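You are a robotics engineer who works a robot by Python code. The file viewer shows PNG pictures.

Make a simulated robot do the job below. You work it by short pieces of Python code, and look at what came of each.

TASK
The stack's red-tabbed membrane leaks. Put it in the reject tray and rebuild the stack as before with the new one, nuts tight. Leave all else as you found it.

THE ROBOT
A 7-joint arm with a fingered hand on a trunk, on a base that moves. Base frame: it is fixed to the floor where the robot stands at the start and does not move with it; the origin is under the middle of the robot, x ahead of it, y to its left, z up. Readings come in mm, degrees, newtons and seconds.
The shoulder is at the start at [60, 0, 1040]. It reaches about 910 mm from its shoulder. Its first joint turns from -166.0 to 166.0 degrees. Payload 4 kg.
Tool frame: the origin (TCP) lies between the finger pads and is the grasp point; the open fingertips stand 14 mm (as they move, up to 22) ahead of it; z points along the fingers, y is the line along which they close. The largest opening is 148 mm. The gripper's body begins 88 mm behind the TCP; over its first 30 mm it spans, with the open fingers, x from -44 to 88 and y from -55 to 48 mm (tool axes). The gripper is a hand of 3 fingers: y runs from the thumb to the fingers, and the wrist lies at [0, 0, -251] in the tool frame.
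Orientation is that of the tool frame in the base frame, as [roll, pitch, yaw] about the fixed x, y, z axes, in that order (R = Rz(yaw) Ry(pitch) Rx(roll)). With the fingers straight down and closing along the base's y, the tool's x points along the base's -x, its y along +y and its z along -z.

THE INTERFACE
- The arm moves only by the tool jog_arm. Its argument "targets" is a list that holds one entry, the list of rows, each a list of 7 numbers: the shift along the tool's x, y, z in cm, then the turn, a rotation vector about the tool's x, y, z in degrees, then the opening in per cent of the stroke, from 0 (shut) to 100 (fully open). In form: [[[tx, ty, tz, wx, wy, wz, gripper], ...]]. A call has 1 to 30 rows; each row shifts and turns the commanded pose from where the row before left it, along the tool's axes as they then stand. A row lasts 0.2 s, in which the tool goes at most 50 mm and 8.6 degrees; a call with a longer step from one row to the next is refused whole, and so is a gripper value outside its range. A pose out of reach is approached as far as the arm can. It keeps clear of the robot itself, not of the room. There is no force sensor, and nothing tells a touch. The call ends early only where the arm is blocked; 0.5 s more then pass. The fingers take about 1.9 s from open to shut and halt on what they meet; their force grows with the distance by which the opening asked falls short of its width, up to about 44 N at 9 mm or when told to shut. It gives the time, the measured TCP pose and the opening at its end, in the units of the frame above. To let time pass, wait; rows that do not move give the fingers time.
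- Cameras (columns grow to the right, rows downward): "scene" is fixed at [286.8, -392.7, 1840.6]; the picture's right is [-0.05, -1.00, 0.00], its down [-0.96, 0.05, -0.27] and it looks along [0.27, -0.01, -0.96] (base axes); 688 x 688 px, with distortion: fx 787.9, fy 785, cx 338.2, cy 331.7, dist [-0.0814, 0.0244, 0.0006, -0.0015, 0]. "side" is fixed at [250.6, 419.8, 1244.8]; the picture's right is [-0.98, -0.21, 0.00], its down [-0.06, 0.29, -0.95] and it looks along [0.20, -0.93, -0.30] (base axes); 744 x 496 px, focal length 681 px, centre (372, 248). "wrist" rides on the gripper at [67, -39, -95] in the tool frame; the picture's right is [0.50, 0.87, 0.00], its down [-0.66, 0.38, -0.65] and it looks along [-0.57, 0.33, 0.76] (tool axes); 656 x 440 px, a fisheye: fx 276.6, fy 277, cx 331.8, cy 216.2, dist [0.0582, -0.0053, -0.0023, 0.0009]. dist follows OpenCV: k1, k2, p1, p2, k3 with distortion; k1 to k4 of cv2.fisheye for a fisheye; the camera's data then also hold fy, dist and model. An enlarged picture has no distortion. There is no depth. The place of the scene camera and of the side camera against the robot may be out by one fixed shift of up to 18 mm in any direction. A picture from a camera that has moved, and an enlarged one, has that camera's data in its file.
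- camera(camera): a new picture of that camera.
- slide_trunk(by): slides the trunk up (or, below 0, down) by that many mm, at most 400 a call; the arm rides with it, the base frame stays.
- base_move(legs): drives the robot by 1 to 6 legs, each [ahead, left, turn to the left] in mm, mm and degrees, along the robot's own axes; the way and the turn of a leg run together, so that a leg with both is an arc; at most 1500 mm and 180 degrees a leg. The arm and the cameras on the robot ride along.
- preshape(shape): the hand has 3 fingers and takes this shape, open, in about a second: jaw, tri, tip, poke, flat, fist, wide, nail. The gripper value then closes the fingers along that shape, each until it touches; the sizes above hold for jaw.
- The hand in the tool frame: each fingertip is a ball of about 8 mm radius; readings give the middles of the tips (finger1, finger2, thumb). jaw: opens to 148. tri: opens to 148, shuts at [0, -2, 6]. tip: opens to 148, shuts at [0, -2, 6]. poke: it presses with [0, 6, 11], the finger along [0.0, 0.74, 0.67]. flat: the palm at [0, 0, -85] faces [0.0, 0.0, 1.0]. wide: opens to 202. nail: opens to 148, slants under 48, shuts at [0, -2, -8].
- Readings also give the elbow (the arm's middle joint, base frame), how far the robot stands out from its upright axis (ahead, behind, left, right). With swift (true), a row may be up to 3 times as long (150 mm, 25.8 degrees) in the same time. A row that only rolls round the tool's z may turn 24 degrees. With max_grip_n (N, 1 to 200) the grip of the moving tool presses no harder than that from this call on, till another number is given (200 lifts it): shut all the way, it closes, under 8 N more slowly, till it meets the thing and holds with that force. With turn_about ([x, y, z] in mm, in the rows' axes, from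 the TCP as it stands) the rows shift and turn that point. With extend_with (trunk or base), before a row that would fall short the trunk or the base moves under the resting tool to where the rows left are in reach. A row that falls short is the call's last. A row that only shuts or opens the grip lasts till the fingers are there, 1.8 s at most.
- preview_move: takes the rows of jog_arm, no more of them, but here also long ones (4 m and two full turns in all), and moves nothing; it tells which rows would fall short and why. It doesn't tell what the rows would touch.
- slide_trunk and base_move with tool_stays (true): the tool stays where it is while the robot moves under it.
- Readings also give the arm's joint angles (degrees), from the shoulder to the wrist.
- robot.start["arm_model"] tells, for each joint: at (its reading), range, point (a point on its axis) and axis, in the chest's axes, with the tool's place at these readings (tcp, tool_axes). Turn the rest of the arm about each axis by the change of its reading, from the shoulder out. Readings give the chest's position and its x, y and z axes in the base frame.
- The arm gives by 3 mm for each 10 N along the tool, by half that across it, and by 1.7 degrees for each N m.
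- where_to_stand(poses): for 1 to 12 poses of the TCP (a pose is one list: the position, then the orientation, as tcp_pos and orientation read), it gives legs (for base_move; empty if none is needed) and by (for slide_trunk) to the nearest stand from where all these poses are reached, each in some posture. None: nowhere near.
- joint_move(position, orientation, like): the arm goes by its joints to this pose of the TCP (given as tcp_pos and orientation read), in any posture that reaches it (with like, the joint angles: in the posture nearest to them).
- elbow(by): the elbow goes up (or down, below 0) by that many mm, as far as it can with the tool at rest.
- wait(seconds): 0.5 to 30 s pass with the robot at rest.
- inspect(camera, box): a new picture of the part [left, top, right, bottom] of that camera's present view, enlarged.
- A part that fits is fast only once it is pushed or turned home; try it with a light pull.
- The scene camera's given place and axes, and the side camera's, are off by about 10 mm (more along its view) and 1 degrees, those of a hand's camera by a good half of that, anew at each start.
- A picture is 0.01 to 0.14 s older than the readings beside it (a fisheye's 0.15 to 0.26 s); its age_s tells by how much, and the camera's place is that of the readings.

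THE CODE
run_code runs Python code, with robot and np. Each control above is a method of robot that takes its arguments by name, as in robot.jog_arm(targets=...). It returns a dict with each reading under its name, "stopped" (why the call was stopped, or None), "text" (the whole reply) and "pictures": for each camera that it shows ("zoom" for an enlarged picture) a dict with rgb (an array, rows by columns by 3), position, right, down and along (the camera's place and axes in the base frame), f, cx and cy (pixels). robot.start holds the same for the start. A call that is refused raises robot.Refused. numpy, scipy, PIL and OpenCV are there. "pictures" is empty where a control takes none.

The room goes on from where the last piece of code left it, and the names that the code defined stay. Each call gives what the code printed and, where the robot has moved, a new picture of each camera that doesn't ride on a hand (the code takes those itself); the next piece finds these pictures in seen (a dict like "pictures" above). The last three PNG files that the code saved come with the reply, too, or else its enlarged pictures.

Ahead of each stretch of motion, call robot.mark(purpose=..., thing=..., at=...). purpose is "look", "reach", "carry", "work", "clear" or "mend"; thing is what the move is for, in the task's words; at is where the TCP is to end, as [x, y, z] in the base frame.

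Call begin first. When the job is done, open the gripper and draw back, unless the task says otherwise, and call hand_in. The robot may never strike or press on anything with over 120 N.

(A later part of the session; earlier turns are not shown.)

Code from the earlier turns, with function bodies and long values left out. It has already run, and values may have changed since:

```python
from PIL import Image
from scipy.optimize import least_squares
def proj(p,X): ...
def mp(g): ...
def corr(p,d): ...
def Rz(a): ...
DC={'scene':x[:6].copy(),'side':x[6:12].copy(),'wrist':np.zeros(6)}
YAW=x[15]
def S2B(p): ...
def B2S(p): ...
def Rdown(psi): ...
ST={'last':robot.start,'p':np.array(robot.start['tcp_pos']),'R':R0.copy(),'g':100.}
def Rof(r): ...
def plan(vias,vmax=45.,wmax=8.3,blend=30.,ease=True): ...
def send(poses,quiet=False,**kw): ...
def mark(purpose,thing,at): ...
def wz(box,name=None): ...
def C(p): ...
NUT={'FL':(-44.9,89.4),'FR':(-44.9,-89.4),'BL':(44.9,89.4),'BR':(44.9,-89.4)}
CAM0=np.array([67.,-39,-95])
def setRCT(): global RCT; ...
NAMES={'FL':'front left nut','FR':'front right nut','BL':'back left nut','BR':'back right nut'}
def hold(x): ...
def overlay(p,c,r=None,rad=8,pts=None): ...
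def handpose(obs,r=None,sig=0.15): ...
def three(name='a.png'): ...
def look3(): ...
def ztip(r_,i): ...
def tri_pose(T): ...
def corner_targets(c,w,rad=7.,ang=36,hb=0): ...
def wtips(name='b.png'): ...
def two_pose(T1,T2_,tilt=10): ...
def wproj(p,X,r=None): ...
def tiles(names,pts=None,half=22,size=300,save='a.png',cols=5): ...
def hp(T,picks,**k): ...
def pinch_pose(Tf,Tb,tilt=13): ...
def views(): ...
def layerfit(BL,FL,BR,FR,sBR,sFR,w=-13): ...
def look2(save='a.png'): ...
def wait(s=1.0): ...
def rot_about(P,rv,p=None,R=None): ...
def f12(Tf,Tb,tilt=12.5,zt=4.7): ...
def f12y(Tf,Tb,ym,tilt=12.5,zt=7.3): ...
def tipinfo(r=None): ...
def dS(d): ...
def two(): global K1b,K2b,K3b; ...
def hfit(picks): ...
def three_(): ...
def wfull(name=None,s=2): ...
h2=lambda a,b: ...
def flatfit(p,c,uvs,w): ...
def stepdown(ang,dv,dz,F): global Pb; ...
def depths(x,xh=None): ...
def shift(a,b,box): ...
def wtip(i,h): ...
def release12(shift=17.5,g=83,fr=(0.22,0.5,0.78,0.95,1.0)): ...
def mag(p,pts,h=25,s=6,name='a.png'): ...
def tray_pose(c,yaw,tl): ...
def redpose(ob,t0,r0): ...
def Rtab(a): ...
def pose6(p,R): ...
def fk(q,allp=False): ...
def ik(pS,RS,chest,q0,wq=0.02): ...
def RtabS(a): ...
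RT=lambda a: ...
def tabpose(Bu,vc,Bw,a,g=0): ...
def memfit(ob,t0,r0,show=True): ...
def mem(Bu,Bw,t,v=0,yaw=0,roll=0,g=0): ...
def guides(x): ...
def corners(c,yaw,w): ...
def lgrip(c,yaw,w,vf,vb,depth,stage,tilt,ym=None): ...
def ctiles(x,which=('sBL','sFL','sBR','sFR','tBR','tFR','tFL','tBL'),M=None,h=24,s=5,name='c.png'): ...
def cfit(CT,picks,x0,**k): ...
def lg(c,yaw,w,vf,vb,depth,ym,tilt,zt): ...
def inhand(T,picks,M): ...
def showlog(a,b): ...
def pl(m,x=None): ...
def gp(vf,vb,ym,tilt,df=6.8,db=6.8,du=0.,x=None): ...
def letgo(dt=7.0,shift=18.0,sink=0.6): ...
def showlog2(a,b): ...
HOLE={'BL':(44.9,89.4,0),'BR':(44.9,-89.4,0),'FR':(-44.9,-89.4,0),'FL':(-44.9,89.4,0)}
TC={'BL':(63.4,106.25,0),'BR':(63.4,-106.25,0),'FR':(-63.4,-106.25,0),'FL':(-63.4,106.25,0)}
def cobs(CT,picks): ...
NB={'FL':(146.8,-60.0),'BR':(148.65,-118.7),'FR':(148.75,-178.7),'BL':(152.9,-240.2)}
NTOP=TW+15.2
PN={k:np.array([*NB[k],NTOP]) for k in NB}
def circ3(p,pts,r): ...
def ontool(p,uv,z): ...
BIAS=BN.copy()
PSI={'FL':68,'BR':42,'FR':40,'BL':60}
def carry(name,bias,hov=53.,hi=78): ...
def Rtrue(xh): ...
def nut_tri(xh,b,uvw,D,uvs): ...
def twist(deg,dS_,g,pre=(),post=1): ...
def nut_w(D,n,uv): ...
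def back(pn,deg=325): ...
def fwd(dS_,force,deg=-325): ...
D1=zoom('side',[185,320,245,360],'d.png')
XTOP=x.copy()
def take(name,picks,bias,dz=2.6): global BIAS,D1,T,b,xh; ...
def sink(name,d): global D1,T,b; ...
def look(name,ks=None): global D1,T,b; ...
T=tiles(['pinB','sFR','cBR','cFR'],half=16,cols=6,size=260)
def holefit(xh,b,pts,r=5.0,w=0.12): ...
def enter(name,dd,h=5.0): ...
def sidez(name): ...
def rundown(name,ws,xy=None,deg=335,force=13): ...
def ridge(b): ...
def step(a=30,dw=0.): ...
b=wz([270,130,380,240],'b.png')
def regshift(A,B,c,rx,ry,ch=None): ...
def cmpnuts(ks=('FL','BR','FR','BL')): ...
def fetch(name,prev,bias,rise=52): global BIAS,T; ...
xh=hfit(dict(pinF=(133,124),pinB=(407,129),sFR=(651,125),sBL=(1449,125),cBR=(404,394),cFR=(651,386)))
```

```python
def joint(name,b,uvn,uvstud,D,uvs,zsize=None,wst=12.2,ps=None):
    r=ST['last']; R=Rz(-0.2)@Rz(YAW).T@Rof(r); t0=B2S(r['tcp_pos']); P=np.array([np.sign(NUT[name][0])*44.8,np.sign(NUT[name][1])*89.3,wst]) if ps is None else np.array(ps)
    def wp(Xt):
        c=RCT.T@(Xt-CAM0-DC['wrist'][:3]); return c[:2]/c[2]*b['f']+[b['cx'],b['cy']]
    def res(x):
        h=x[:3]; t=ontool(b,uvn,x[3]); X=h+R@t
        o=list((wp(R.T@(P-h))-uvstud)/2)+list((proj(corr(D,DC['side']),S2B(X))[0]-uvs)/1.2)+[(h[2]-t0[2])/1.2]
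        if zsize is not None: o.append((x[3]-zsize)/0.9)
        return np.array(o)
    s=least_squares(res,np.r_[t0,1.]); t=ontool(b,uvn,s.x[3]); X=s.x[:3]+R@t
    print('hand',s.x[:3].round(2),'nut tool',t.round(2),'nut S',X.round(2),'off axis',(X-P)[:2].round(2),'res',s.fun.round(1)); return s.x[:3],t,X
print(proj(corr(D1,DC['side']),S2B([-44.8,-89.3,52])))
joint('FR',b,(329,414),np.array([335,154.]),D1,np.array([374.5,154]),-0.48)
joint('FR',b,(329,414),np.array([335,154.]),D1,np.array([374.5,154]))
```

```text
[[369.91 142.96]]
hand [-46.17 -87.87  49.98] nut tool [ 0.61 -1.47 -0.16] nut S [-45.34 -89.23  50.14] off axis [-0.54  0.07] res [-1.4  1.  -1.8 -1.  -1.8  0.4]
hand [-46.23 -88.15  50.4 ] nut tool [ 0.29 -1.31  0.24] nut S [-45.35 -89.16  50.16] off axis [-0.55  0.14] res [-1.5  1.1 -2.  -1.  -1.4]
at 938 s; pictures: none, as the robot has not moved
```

```python
sink('FR',(0.2,1.0,-20.3))
T=tiles(['pinF','pinB','sBL','cBR','cFR'],half=16,cols=6,size=260)
```

```text
t 939.7 tcp [489.1, -314.9, 972.2] S [-44.97 -89.08  31.  ] ori [-179.9, 0.0, -143.0] w 22.6 stopped None
   tips [[15.1, 8.0, 4.8], [-15.5, 8.8, 5.6], [-0.3, -17.7, 5.9]] q [51.4, 12.2, 43.3, 113.3, -9.8, 58.2, -147.6]
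   err S [-2.47  1.92 -1.2 ] ang [-0.06 -0.08 -0.  ]
tool [[15.1, 8.0, 4.8], [-15.5, 8.8, 5.6], [-0.3, -17.7, 5.9]] lat 0.6 0.1 rad 17.1 17.8
axis in side [(12.2, [376.6, 303.4]), (15.05, [376.1, 284.9]), (20, [375.3, 252.7]), (29.4, [373.8, 191.3])]
pinF [131. 131.]
pinB [393. 130.]
sBL [653. 130.]
cBR [914. 133.]
cFR [1169.  133.]
at 940 s; pictures: scene, side, b.png, d.png, a.png
```

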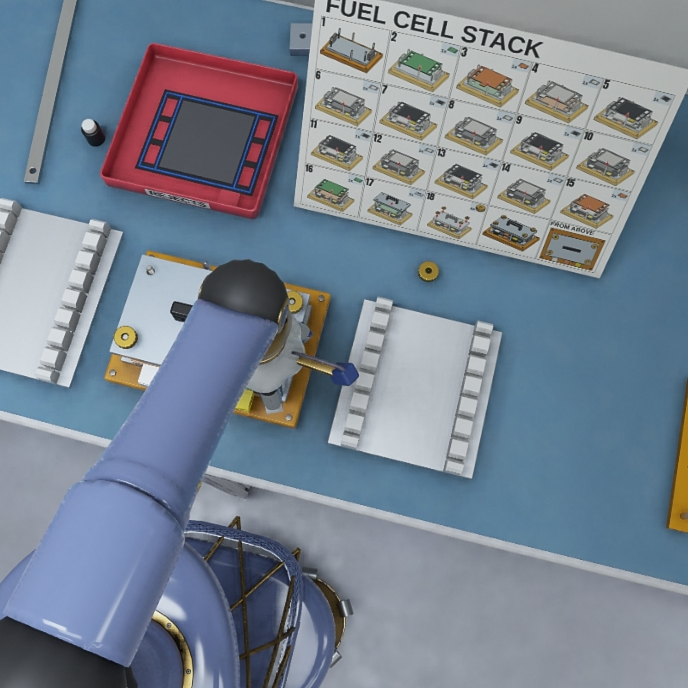

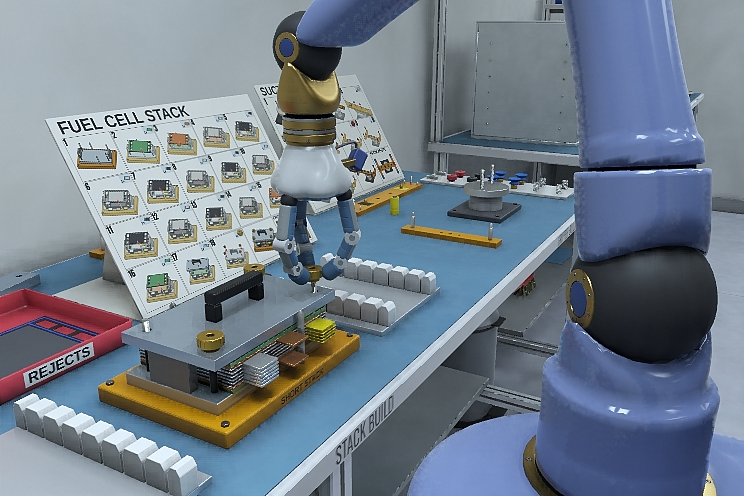

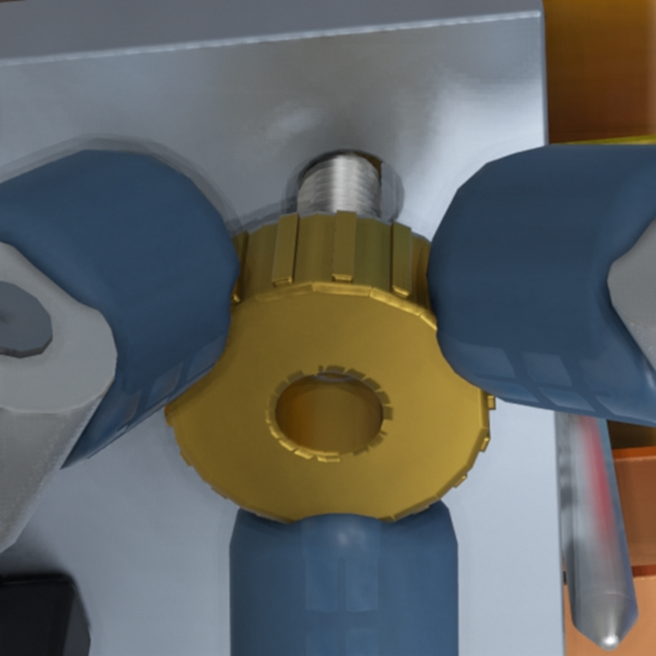

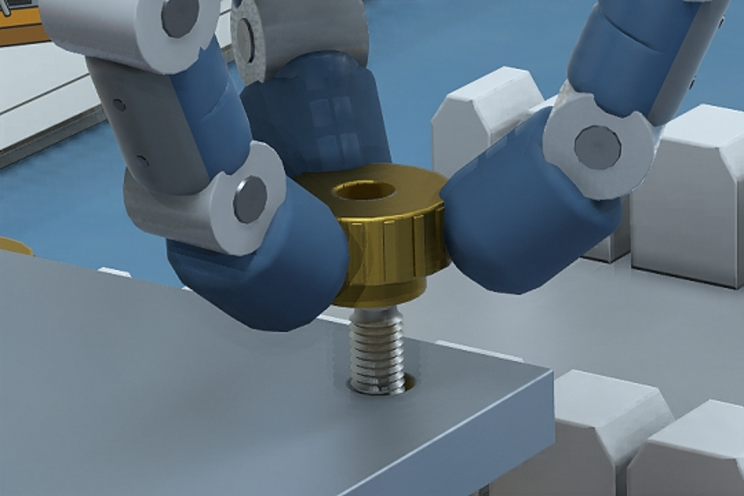

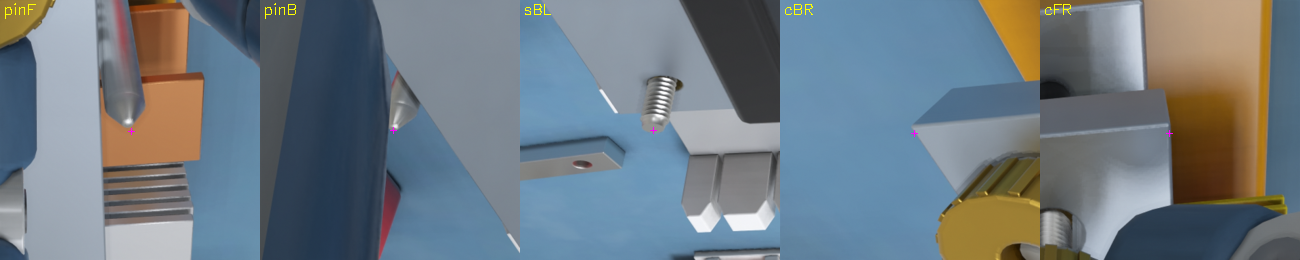

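```python
xh=hfit(dict(pinF=(128,124),pinB=(394,128),sBL=(655,126),cBR=(913,126),cFR=(1169,122)))
t,X=nut_tri(xh,b,(329,414),D1,np.array([363,190]))
h=holefit(xh,b,[(297,195),(311,163),(348,149),(386,163),(402,195)])
print('hole expected',pl(HOLE['FR'],XTOP))
print('stud sides',[(xh[:3]+Rtrue(xh)@ontool(b,uv,xh[2]-1.0)).round(2) for uv in [(299,198),(381,198)]])
```

```text
hand S [-44.95 -88.01  31.78] rot [-0.03  0.06 -0.09] minus cmd [-2.45  2.99 -0.42] res px [ 2.53  0.01 -0.47 -2.05 -1.4   0.39 -0.06  0.06 -0.8   1.05]
[[-60.29 -95.55  26.98]
 [-42.97 -70.31  26.15]
 [-30.44 -98.17  25.9 ]]
nut tool [-0.85 -0.7   1.72] S [-43.88 -87.74  30.05] res [-1.73 -0.84]
hole [-45.27 -88.9 ] res [-0.07 -0.01  0.05 -0.06 -0.03]
hole expected [-45.34 -89.2    0.05]
stud sides [array([-40.61, -89.61,   1.  ]), array([-48.27, -88.85,   1.  ])]
at 940 s; pictures: none, as the robot has not moved
```

```python
enter('FR',(-1.2,-1.3),5.8)
```

```text
t 940.8 tcp [488.2, -315.5, 968.0] S [-45.65 -89.92  26.8 ] ori [-179.9, 0.0, -143.0] w 22.3 stopped None
   tips [[14.6, 7.8, 5.6], [-15.5, 8.8, 5.6], [0.4, -18.4, 4.3]] q [51.4, 12.5, 43.1, 114.0, -10.1, 57.3, -147.6]
   err S [-1.95  2.38  0.4 ] ang [-0.06 -0.08 -0.  ]
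tool [[14.6, 7.8, 5.6], [-15.5, 8.8, 5.6], [0.4, -18.4, 4.3]] lat 0.5 0.1 rad 16.5 17.8
axis in side [(12.2, [376.6, 303.4]), (15.05, [376.1, 284.9]), (20, [375.3, 252.7]), (29.4, [373.8, 191.3])]
at 941 s; pictures: scene, side, b.png, d.png
```

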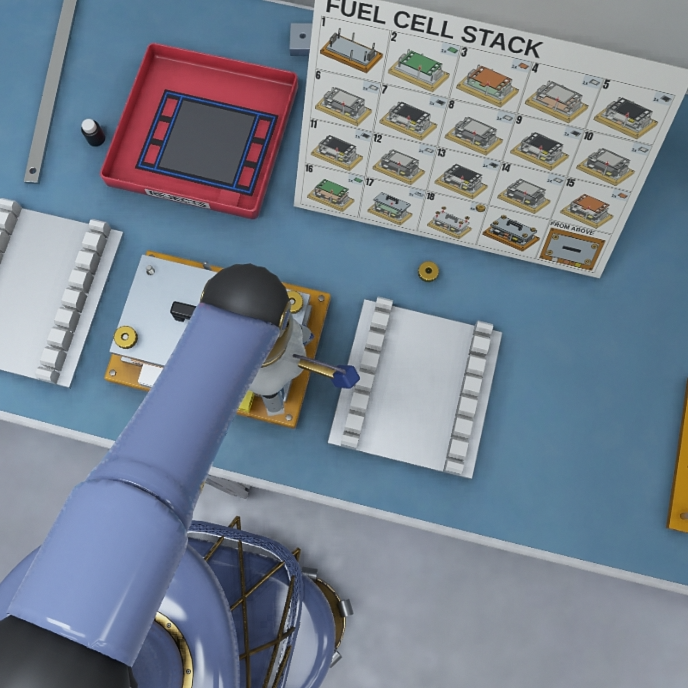

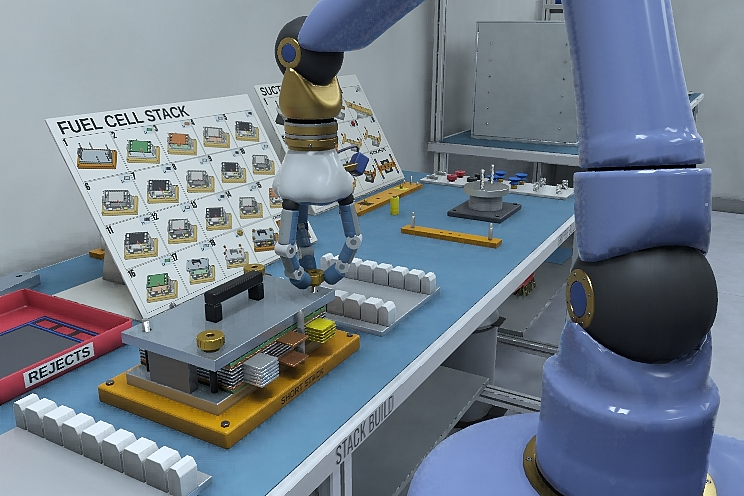

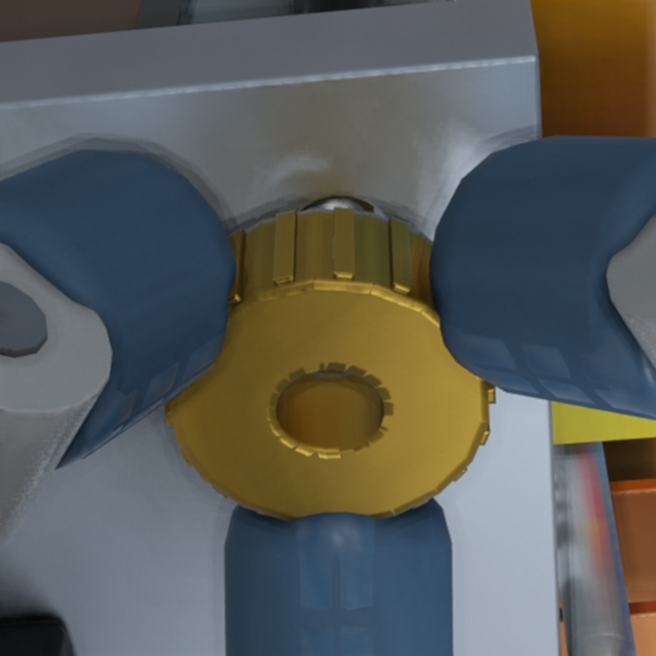

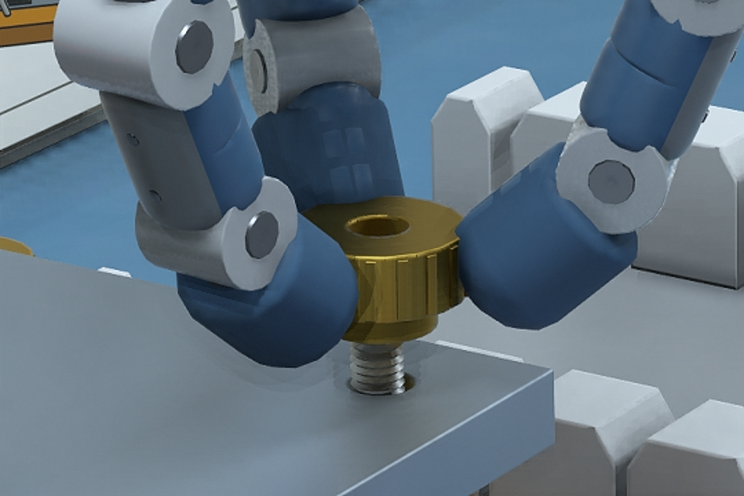

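```python
mark('work',NAMES['FR']+' (screw on)',S2B([*NUT['FR'],17]))
p0=ST['p'].copy(); Rn=ST['R'].copy()
ps=twist(-325,(1.0,0.3,-1.5),0,pre=[(p0+dS([0.2,0.1,-2.2]),Rn,0),(p0+dS([0.3,0.2,-4.3]),Rn,0)])
send(ps,swift=True); tipinfo(); look('FR'); print(B2S(ST['p']))
```

```text
t 944.7 tcp [488.9, -315.5, 961.9] S [-44.98 -89.71  20.7 ] ori [-179.7, -0.2, -107.9] w 23.6 stopped None
   tips [[16.6, 7.9, 5.3], [-15.5, 8.8, 5.6], [0.4, -18.4, 4.3]] q [14.6, 9.9, 1.9, 114.6, -0.4, 55.2, 168.4]
   err S [-2.58  2.09  0.1 ] ang [-0.2 -0.3  0.1]
tool [[16.6, 7.9, 5.3], [-15.5, 8.8, 5.6], [0.4, -18.4, 4.3]] lat 1.5 0.1 rad 18.3 17.8
axis in side [(12.2, [376.6, 303.4]), (15.05, [376.1, 284.9]), (20, [375.3, 252.7]), (29.4, [373.8, 191.3])]
[-42.4 -91.8  20.6]
at 945 s; pictures: scene, side, b.png, d.png
```

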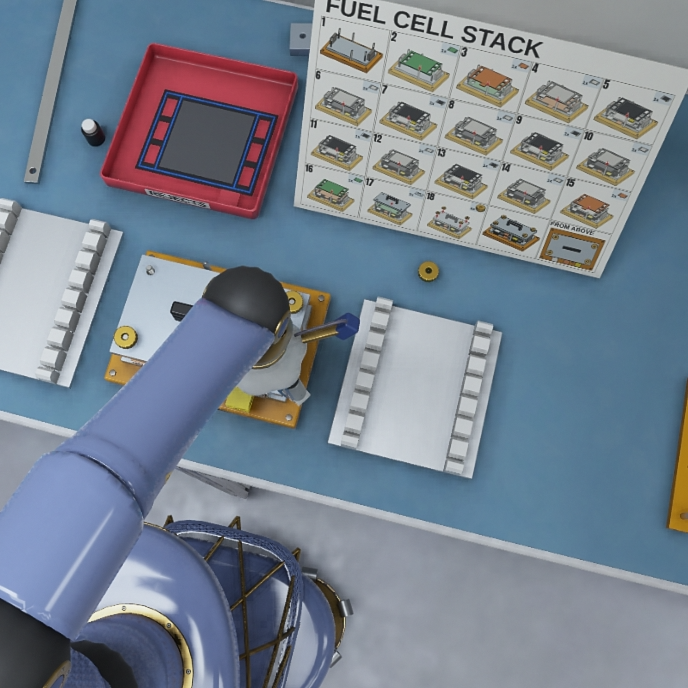

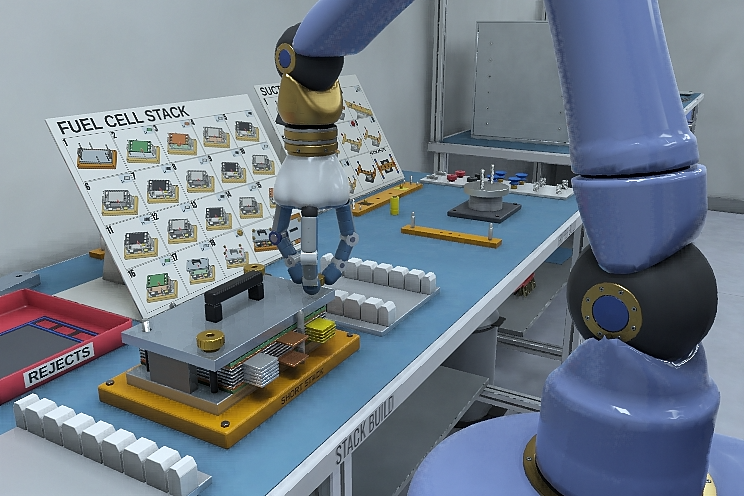

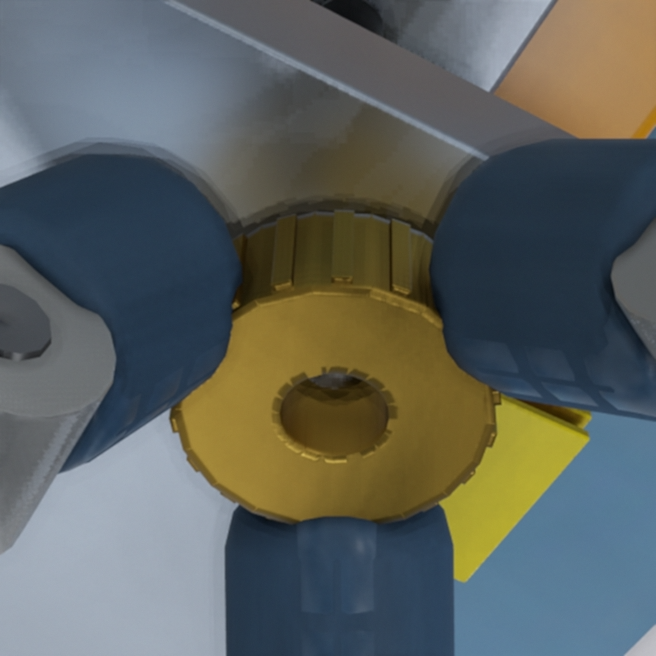

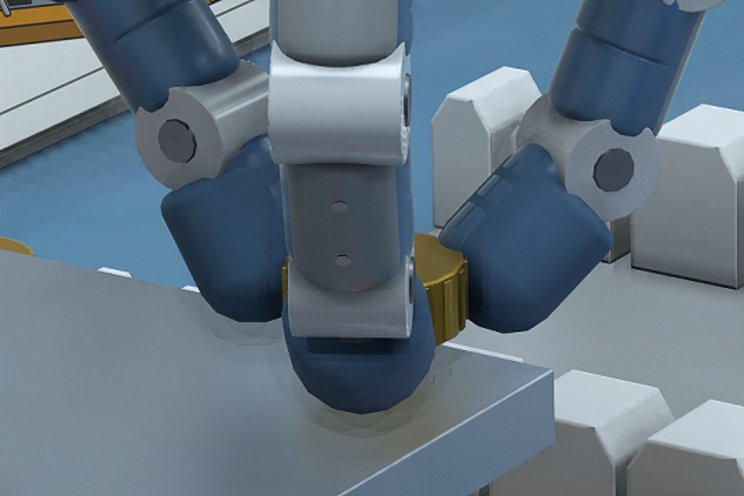

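```python
def rundown(name,ws,xy=None,deg=335,force=13,first=None):
    ims=[]; ds=[]
    for k in range(len(ws)-1):
        pn=B2S(ST['p']); pn[2]=ws[k]
        if xy is not None: pn[:2]=xy
        back(S2B(pn),first if (k==0 and first) else deg); ims.append(wz([270,160,380,270])['rgb']); ds.append(sidez(name))
        fwd((0,0,ws[k+1]-ws[k]),force,-deg)
    ims.append(wz([270,160,380,270])['rgb']); ds.append(sidez(name))
    Image.fromarray(np.hstack(ims)).resize((400*len(ims),400)).save('b.png'); Image.fromarray(np.hstack(ds)).save('d.png')
rundown('FR',[20.6,19.5,18.4,17.4],deg=330,first=337)
```

```text
t 949.4 tcp [489.6, -315.1, 961.6] S [-44.43 -89.12  20.4 ] ori [-179.9, 0.0, -130.7] w 42.2 stopped None
   tips [[23.9, 14.6, 6.0], [-23.5, 13.8, 5.5], [-0.4, -27.6, 6.2]] q [52.8, 13.8, 45.2, 114.3, -11.7, 56.4, -158.2]
   err S [-2.03  2.68 -0.2 ] ang [-0.04 -0.09  0.3 ]
t 954.1 tcp [489.6, -317.8, 960.9] S [-43.64 -91.7   19.7 ] ori [-179.5, -0.2, -101.2] w 21.3 stopped None
   tips [[14.3, 9.5, 5.1], [-15.9, 9.6, 4.9], [-0.4, -16.3, 5.0]] q [15.0, 10.0, 2.3, 114.8, -0.6, 54.7, 161.7]
   err S [-1.24  0.1   0.2 ] ang [-0.15 -0.52 -0.2 ]
tool [[14.3, 9.5, 5.1], [-15.9, 9.6, 4.9], [-0.4, -16.3, 5.0]] lat -1.1 -0.4 rad 17.1 18.6
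t 958.7 tcp [489.4, -315.5, 958.4] S [-44.51 -89.56  17.2 ] ori [-179.9, -0.1, -130.8] w 42.0 stopped None
   tips [[22.9, 13.8, 5.7], [-25.2, 13.9, 5.4], [0.1, -28.9, 6.1]] q [53.2, 13.9, 45.7, 114.6, -12.1, 56.1, -157.8]
   err S [-2.11  2.24 -2.3 ] ang [-0.13 -0.05  0.2 ]
t 963.7 tcp [489.7, -315.6, 957.8] S [-44.19 -89.57  16.6 ] ori [-179.9, 0.0, -101.2] w 20.5 stopped None
   tips [[14.8, 9.6, 5.5], [-16.7, 8.0, 4.8], [0.6, -16.7, 5.8]] q [14.0, 10.4, 1.2, 114.6, -0.2, 54.9, 161.4]
   err S [-1.79  2.23 -1.8 ] ang [ 0.01 -0.1  -0.2 ]
tool [[14.8, 9.6, 5.5], [-16.7, 8.0, 4.8], [0.6, -16.7, 5.8]] lat -0.9 1.4 rad 17.6 18.5
t 968.4 tcp [490.0, -316.0, 958.5] S [-43.79 -89.86  17.3 ] ori [-179.9, -0.1, -130.5] w 43.0 stopped None
   tips [[24.4, 13.0, 5.4], [-25.5, 15.0, 5.9], [0.7, -29.3, 6.3]] q [54.7, 14.5, 47.6, 114.8, -13.2, 56.0, -157.0]
   err S [-1.39  1.94 -1.1 ] ang [-0.13 -0.05  0.5 ]
t 973.3 tcp [489.2, -316.0, 956.5] S [-44.55 -90.1   15.3 ] ori [-179.7, 0.0, -101.0] w 21.4 stopped None
   tips [[15.7, 9.1, 4.1], [-15.6, 9.5, 5.5], [0.0, -18.5, 6.5]] q [15.4, 10.3, 2.7, 114.9, -0.6, 54.6, 161.5]
   err S [-2.15  1.7  -2.1 ] ang [ 0.03 -0.3  -0.  ]
tool [[15.7, 9.1, 4.1], [-15.6, 9.5, 5.5], [0.0, -18.5, 6.5]] lat -0.0 -0.4 rad 18.1 18.3
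at 973 s; pictures: scene, side, b.png, d.png
```

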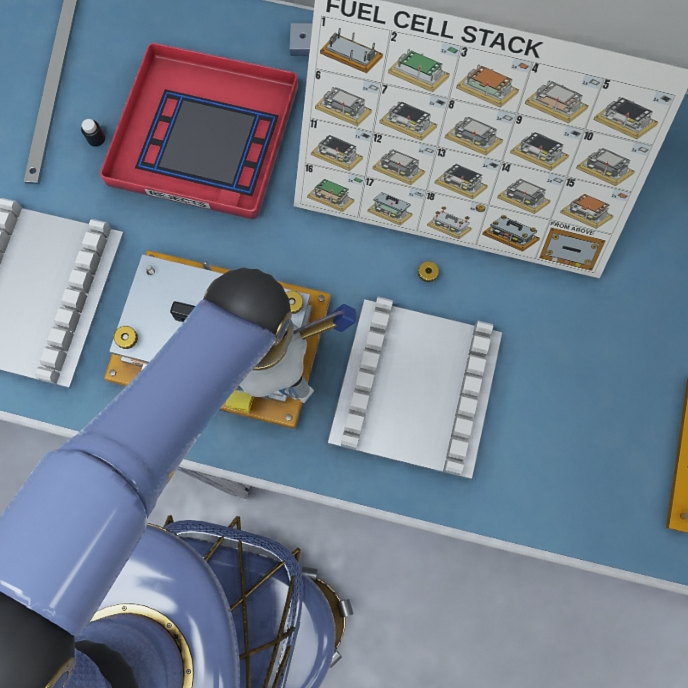

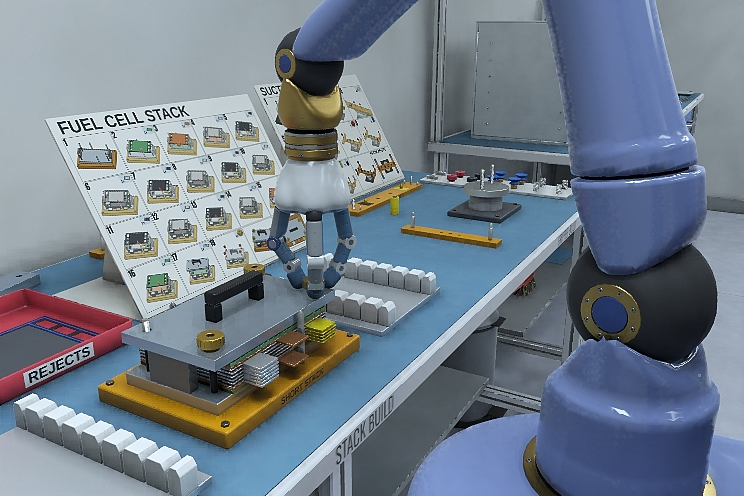

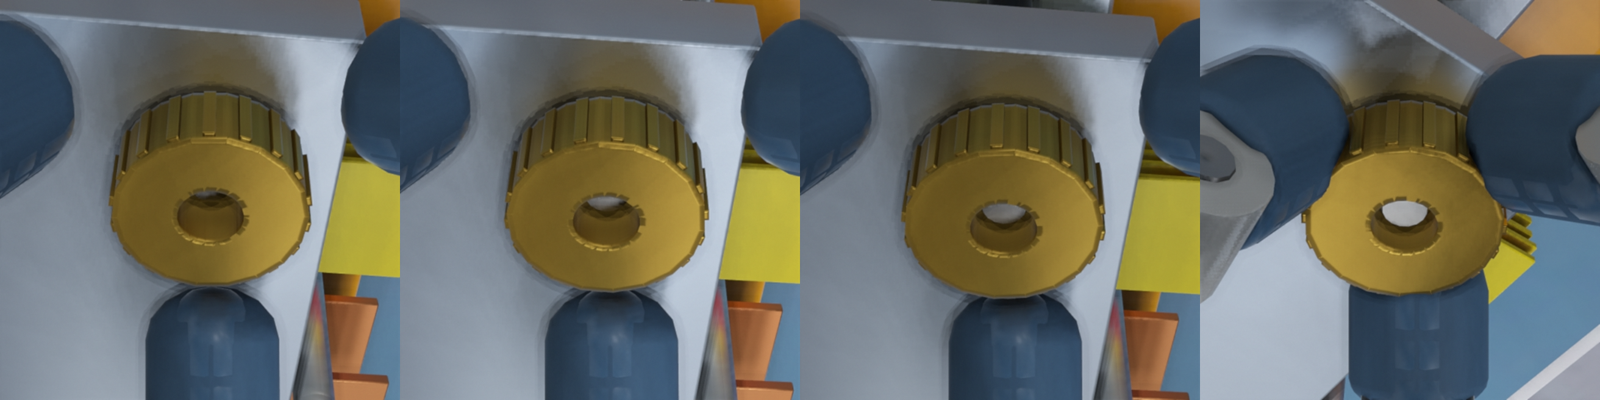

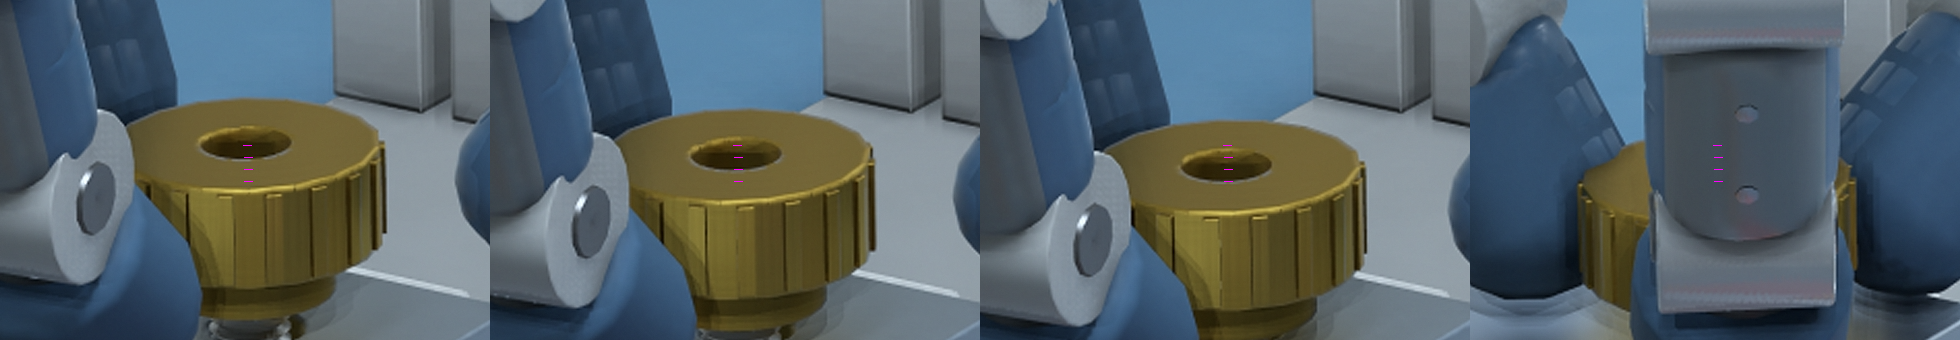

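```python
pn=B2S(ST['p']); pn[2]=17.6
back(S2B(pn),295); b=wz([270,160,380,270],'b.png'); Image.fromarray(sidez('FR')).save('d.png')
ZN=cmpnuts(('FL','BR','FR'))
```

```text
t 977.5 tcp [489.7, -316.3, 956.2] S [-43.98 -90.24  15.  ] ori [-179.7, 0.1, -165.8] w 42.7 stopped None
   tips [[24.3, 14.2, 5.0], [-24.6, 13.9, 6.0], [-0.2, -27.6, 5.8]] q [49.4, 13.4, 41.2, 114.9, -10.9, 55.2, -124.0]
   err S [-1.58  1.56 -2.6 ] ang [-0.2  -0.24  0.2 ]
FL deeper than at start by mm 0.027 0.028 dx 0.02 rms 4.4 7.3
BR deeper than at start by mm 0.221 0.243 dx 0.01 rms 5.7 8.2
FR deeper than at start by mm -0.45 -0.466 dx 0.34 rms 16.0 8.5
handle (array([0.84, 0.27]), np.float64(9.239207723638867))
bolt (array([-0.01, -0.  ]), np.float64(1.099284851552693))
bolt (array([-0.17,  0.08]), np.float64(15.567241520213747))
at 977 s; pictures: scene, side, b.png, d.png, a.png
```

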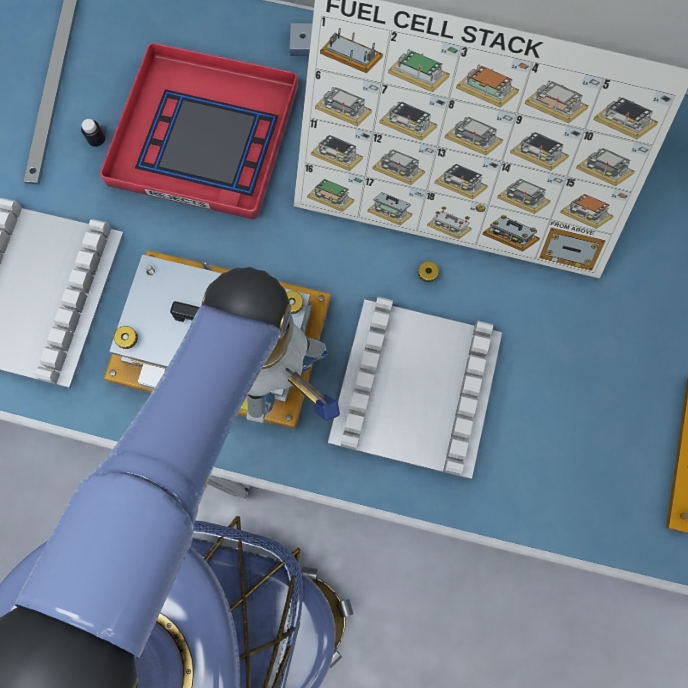

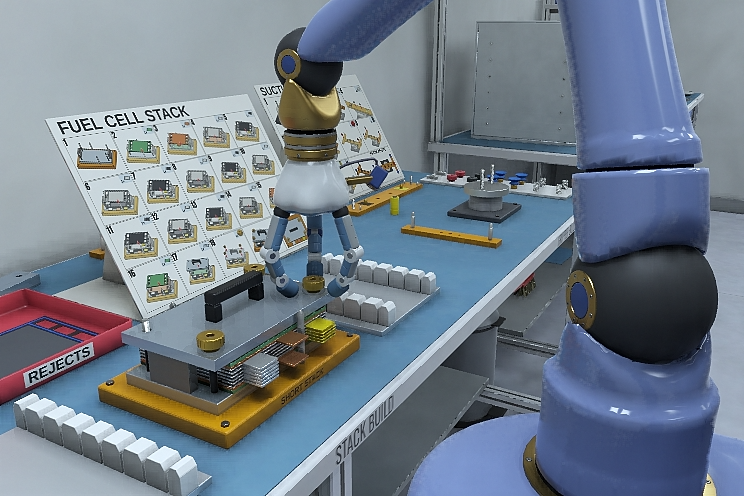

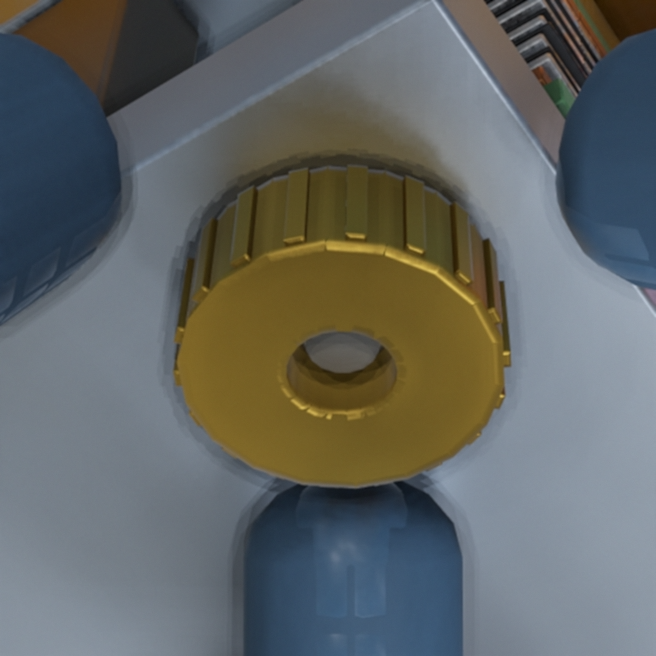

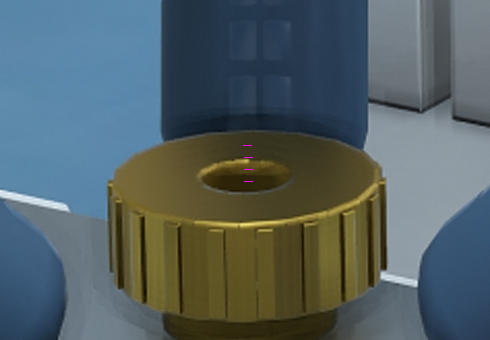

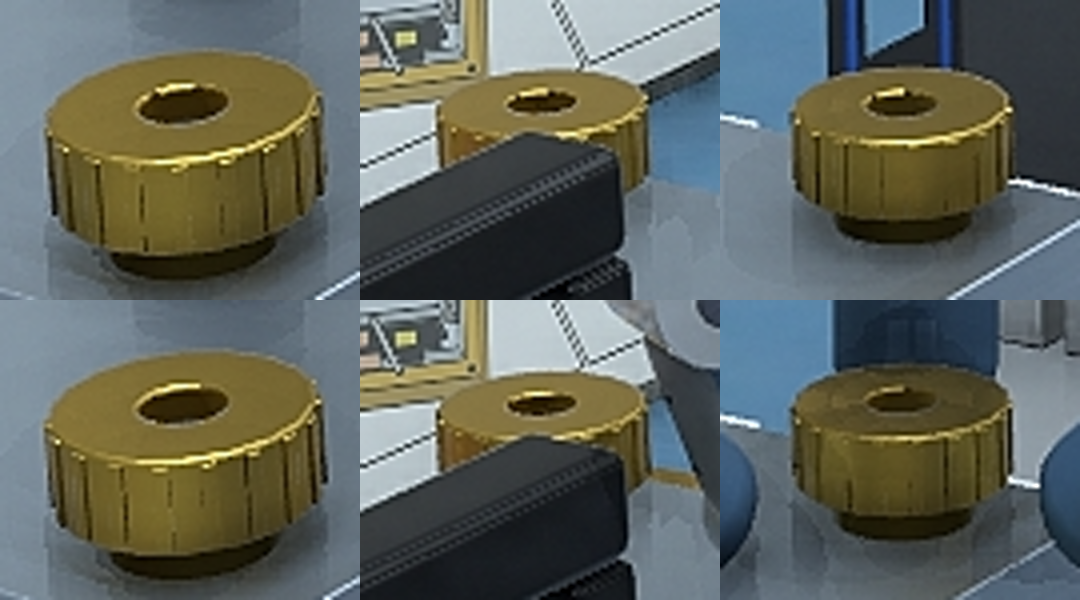

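```python
old=np.array(Image.open('d.png')); 
Image.fromarray(np.hstack([sidez('BR'),sidez('FL')])).save('d.png')
ZN=cmpnuts(('FL','BR','FR'))
CT=ctiles(XTOP,which=('sBL','sFL','sFR','tBR','tFL','tBL'),M=TC)
```

```text
FL deeper than at start by mm 0.027 0.028 dx 0.02 rms 4.5 7.4
BR deeper than at start by mm 0.219 0.242 dx 0.01 rms 5.7 8.1
FR deeper than at start by mm -0.451 -0.466 dx 0.33 rms 16.0 8.7
handle (array([0.84, 0.27]), np.float64(9.235464377255347))
bolt (array([-0.01, -0.01]), np.float64(1.0838553937763358))
bolt (array([-0.17,  0.08]), np.float64(15.506760755642699))
{'sBL': (122, 122), 'sFL': (367, 122), 'sFR': (612, 122), 'tBR': (857, 122), 'tFL': (122, 367), 'tBL': (367, 367)}
at 977 s; pictures: d.png, a.png, c.png
```

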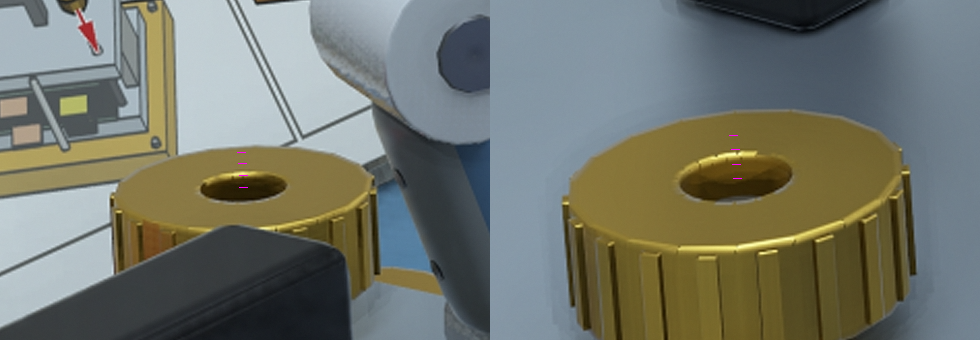

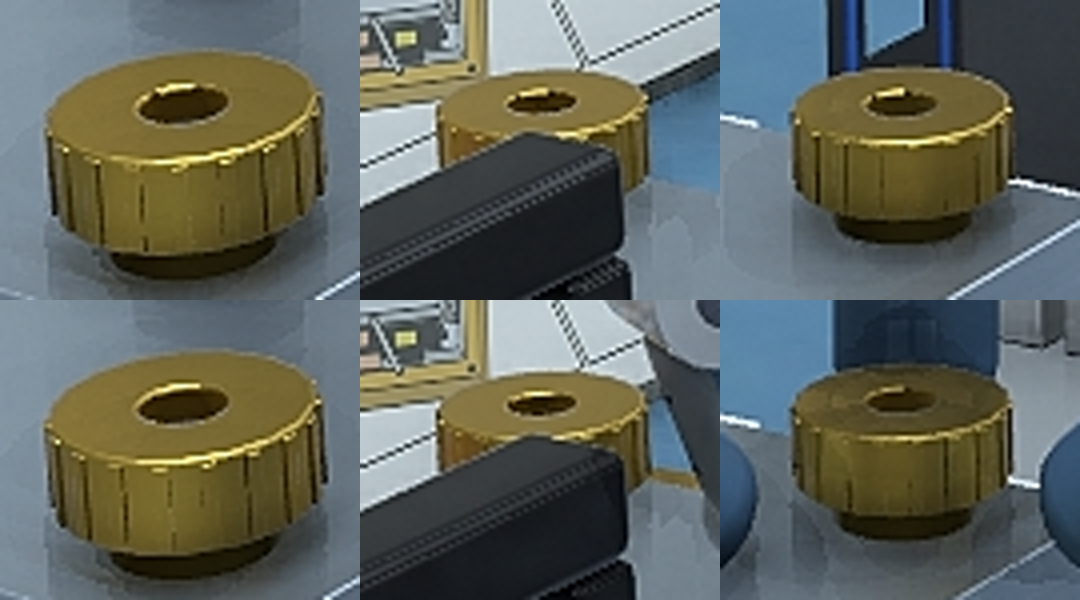

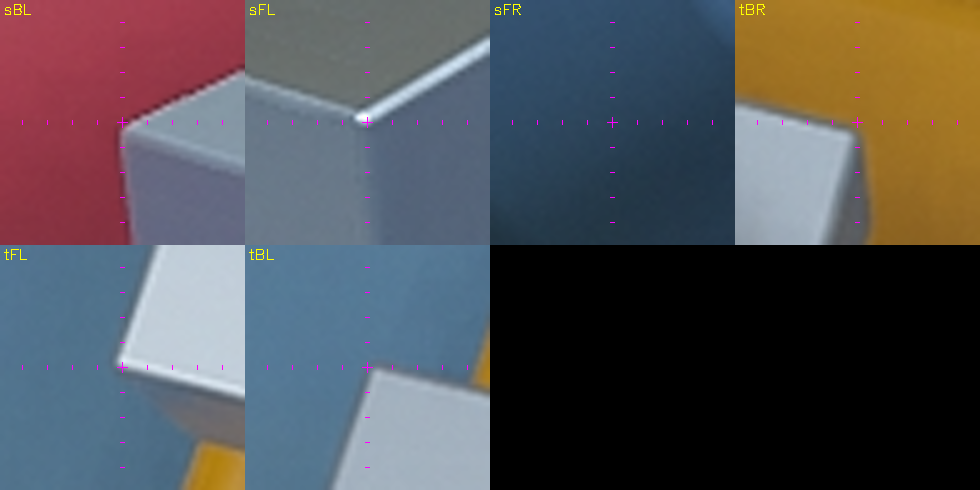

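```python
mark('work',NAMES['FR']+' (tighten)',S2B([*NUT['FR'],17]))
p0=ST['p']+dS([0,0,1.0]); R0=ST['R'].copy()
send([(p0,R0,28),(p0,R0,0)],max_grip_n=27); ims=[wz([270,160,380,270])['rgb']]; tipinfo()
send(twist(-128,(0,0,-0.4),0),swift=True); tipinfo(); ims.append(wz([270,160,380,270])['rgb'])
ims.append(step(25))
Image.fromarray(np.hstack(ims)).save('b.png'); Image.fromarray(sidez('FR')).save('d.png')
```

```text
t 979.1 tcp [490.1, -316.3, 958.5] S [-43.6  -90.12  17.3 ] ori [-179.7, 0.1, -165.9] w 21.3 stopped None
   tips [[15.1, 9.6, 4.9], [-14.9, 9.7, 4.7], [-0.6, -16.6, 4.9]] q [49.5, 13.3, 41.2, 114.7, -10.8, 55.5, -124.1]
   err S [-1.2   1.68 -1.3 ] ang [-0.2  -0.24  0.1 ]
tool [[15.1, 9.6, 4.9], [-14.9, 9.7, 4.7], [-0.6, -16.6, 4.9]] lat -0.8 -1.0 rad 17.9 17.8
t 981.1 tcp [488.6, -314.8, 956.2] S [-45.48 -89.13  15.  ] ori [179.8, 0.0, 65.8] w 21.9 stopped None
   tips [[15.5, 7.4, 3.4], [-14.9, 9.7, 4.7], [0.9, -15.9, 5.3]] q [31.6, 11.0, 20.8, 114.9, -4.7, 54.6, -1.2]
   err S [-3.08  2.67 -3.2 ] ang [-0.02 -0.2  -0.2 ]
tool [[15.5, 7.4, 3.4], [-14.9, 9.7, 4.7], [0.9, -15.9, 5.3]] lat 1.3 -1.0 rad 17.1 17.8
t 982.5 tcp [490.5, -314.3, 957.0] S [-43.81 -88.09  15.8 ] ori [-179.8, 0.2, 40.9] w 21.6 stopped None
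   tips [[13.3, 7.9, 3.9], [-16.4, 8.2, 5.7], [0.9, -15.9, 5.3]] q [28.3, 11.0, 17.4, 114.6, -4.1, 55.0, 23.2]
   err S [-1.41  3.71 -2.4 ] ang [-0.06  0.28 -0.1 ]
tool [[13.3, 7.9, 3.9], [-16.4, 8.2, 5.7], [0.9, -15.9, 5.3]] lat -0.2 1.1 rad 15.5 18.3
at 982 s; pictures: scene, side, b.png, d.png
```

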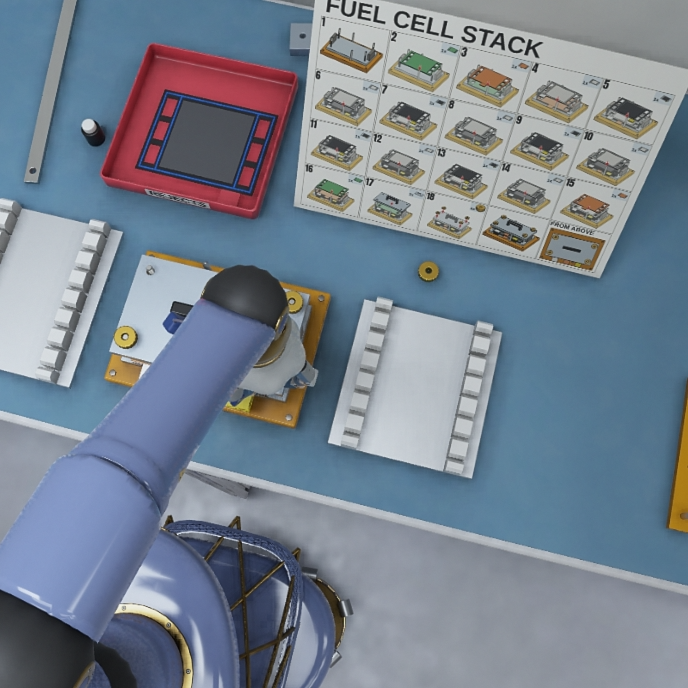

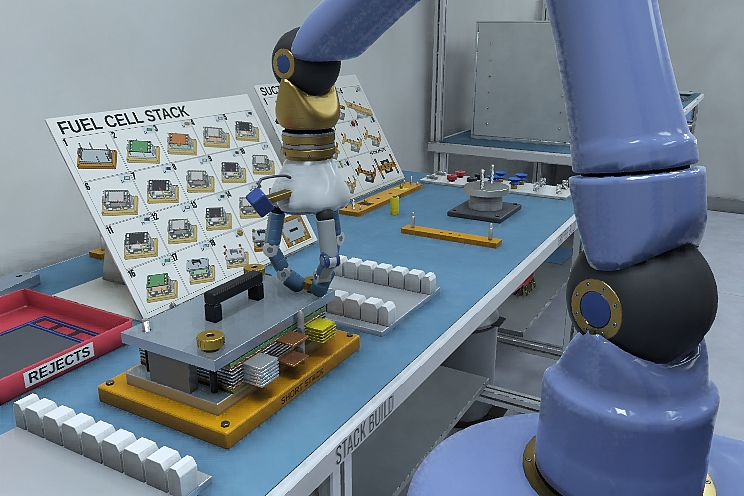

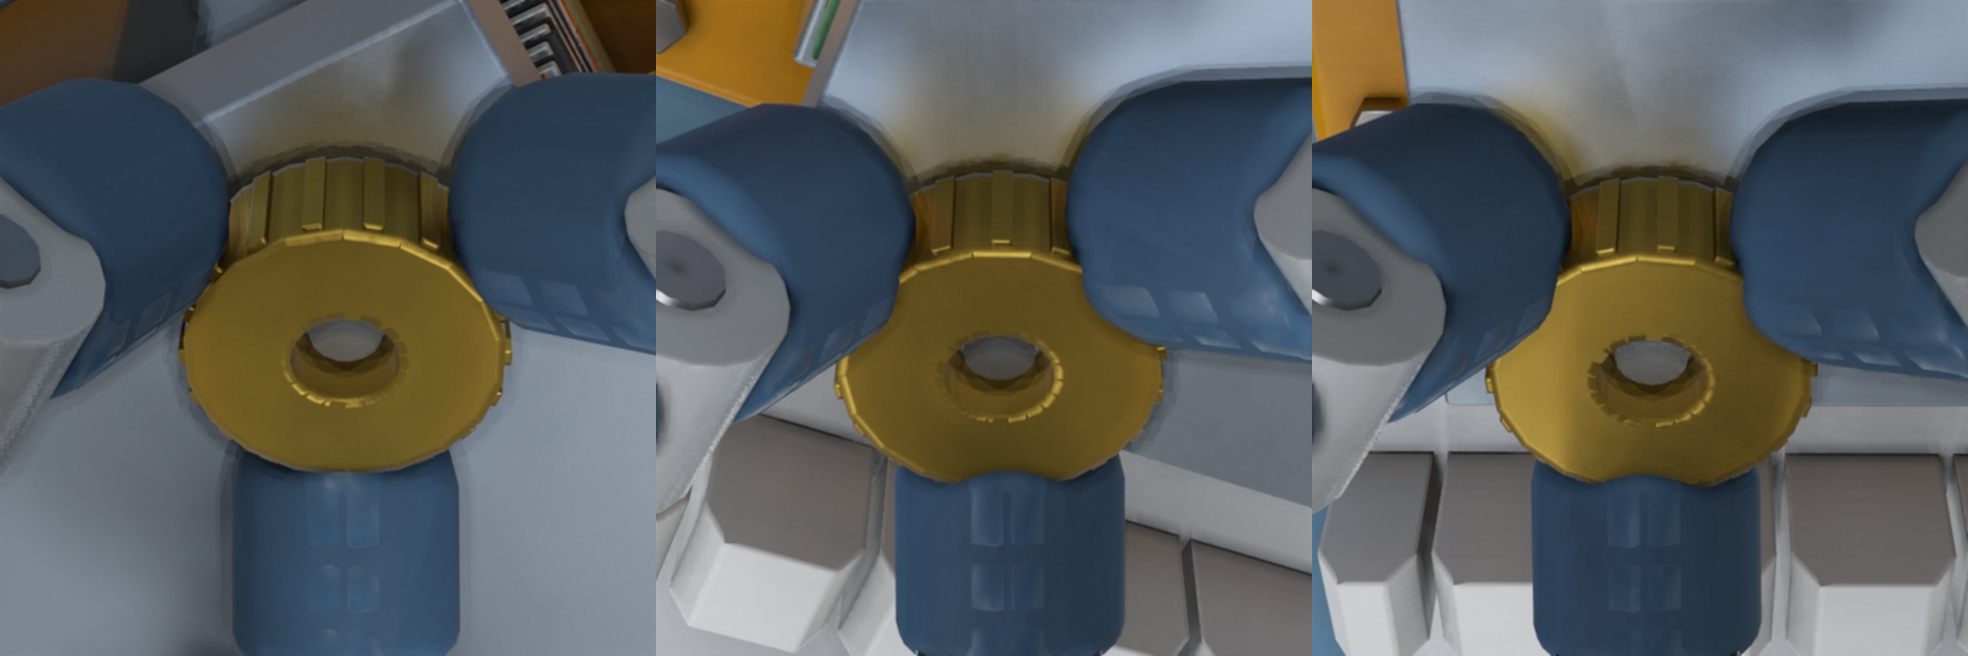

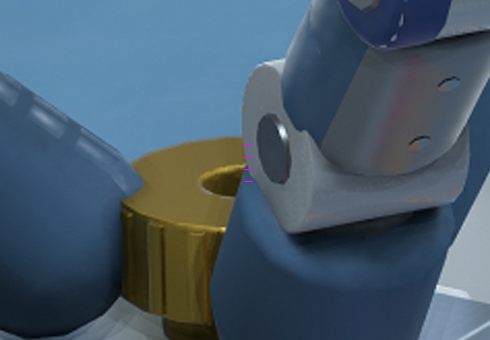

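```python
def step(a=30,dw=0.,fr=(0.23,0.5,0.77,1,1)):
    p0,R0=ST['p'].copy(),ST['R'].copy()
    send([(p0+dS([0,0,dw*f]),R0@Rz(a*f),0) for f in fr]); tipinfo(); return wz([270,160,380,270])['rgb']
ims=[ims[-1],step(12,0.2,(0.5,1,1))]
Image.fromarray(np.hstack(ims)).save('b.png'); Image.fromarray(sidez('FR')).save('d.png')
```

```text
t 983.2 tcp [490.7, -314.5, 957.0] S [-43.56 -88.23  15.8 ] ori [179.9, -0.1, 29.1] w 21.6 stopped None
   tips [[13.3, 7.9, 3.9], [-16.0, 9.1, 4.6], [0.9, -15.9, 5.3]] q [26.9, 10.9, 15.8, 114.7, -3.7, 54.8, 34.6]
   err S [-1.16  3.57 -2.6 ] ang [ 0.   -0.14  0.1 ]
tool [[13.3, 7.9, 3.9], [-16.0, 9.1, 4.6], [0.9, -15.9, 5.3]] lat -0.2 0.1 rad 15.5 18.4
at 983 s; pictures: scene, side, b.png, d.png
```

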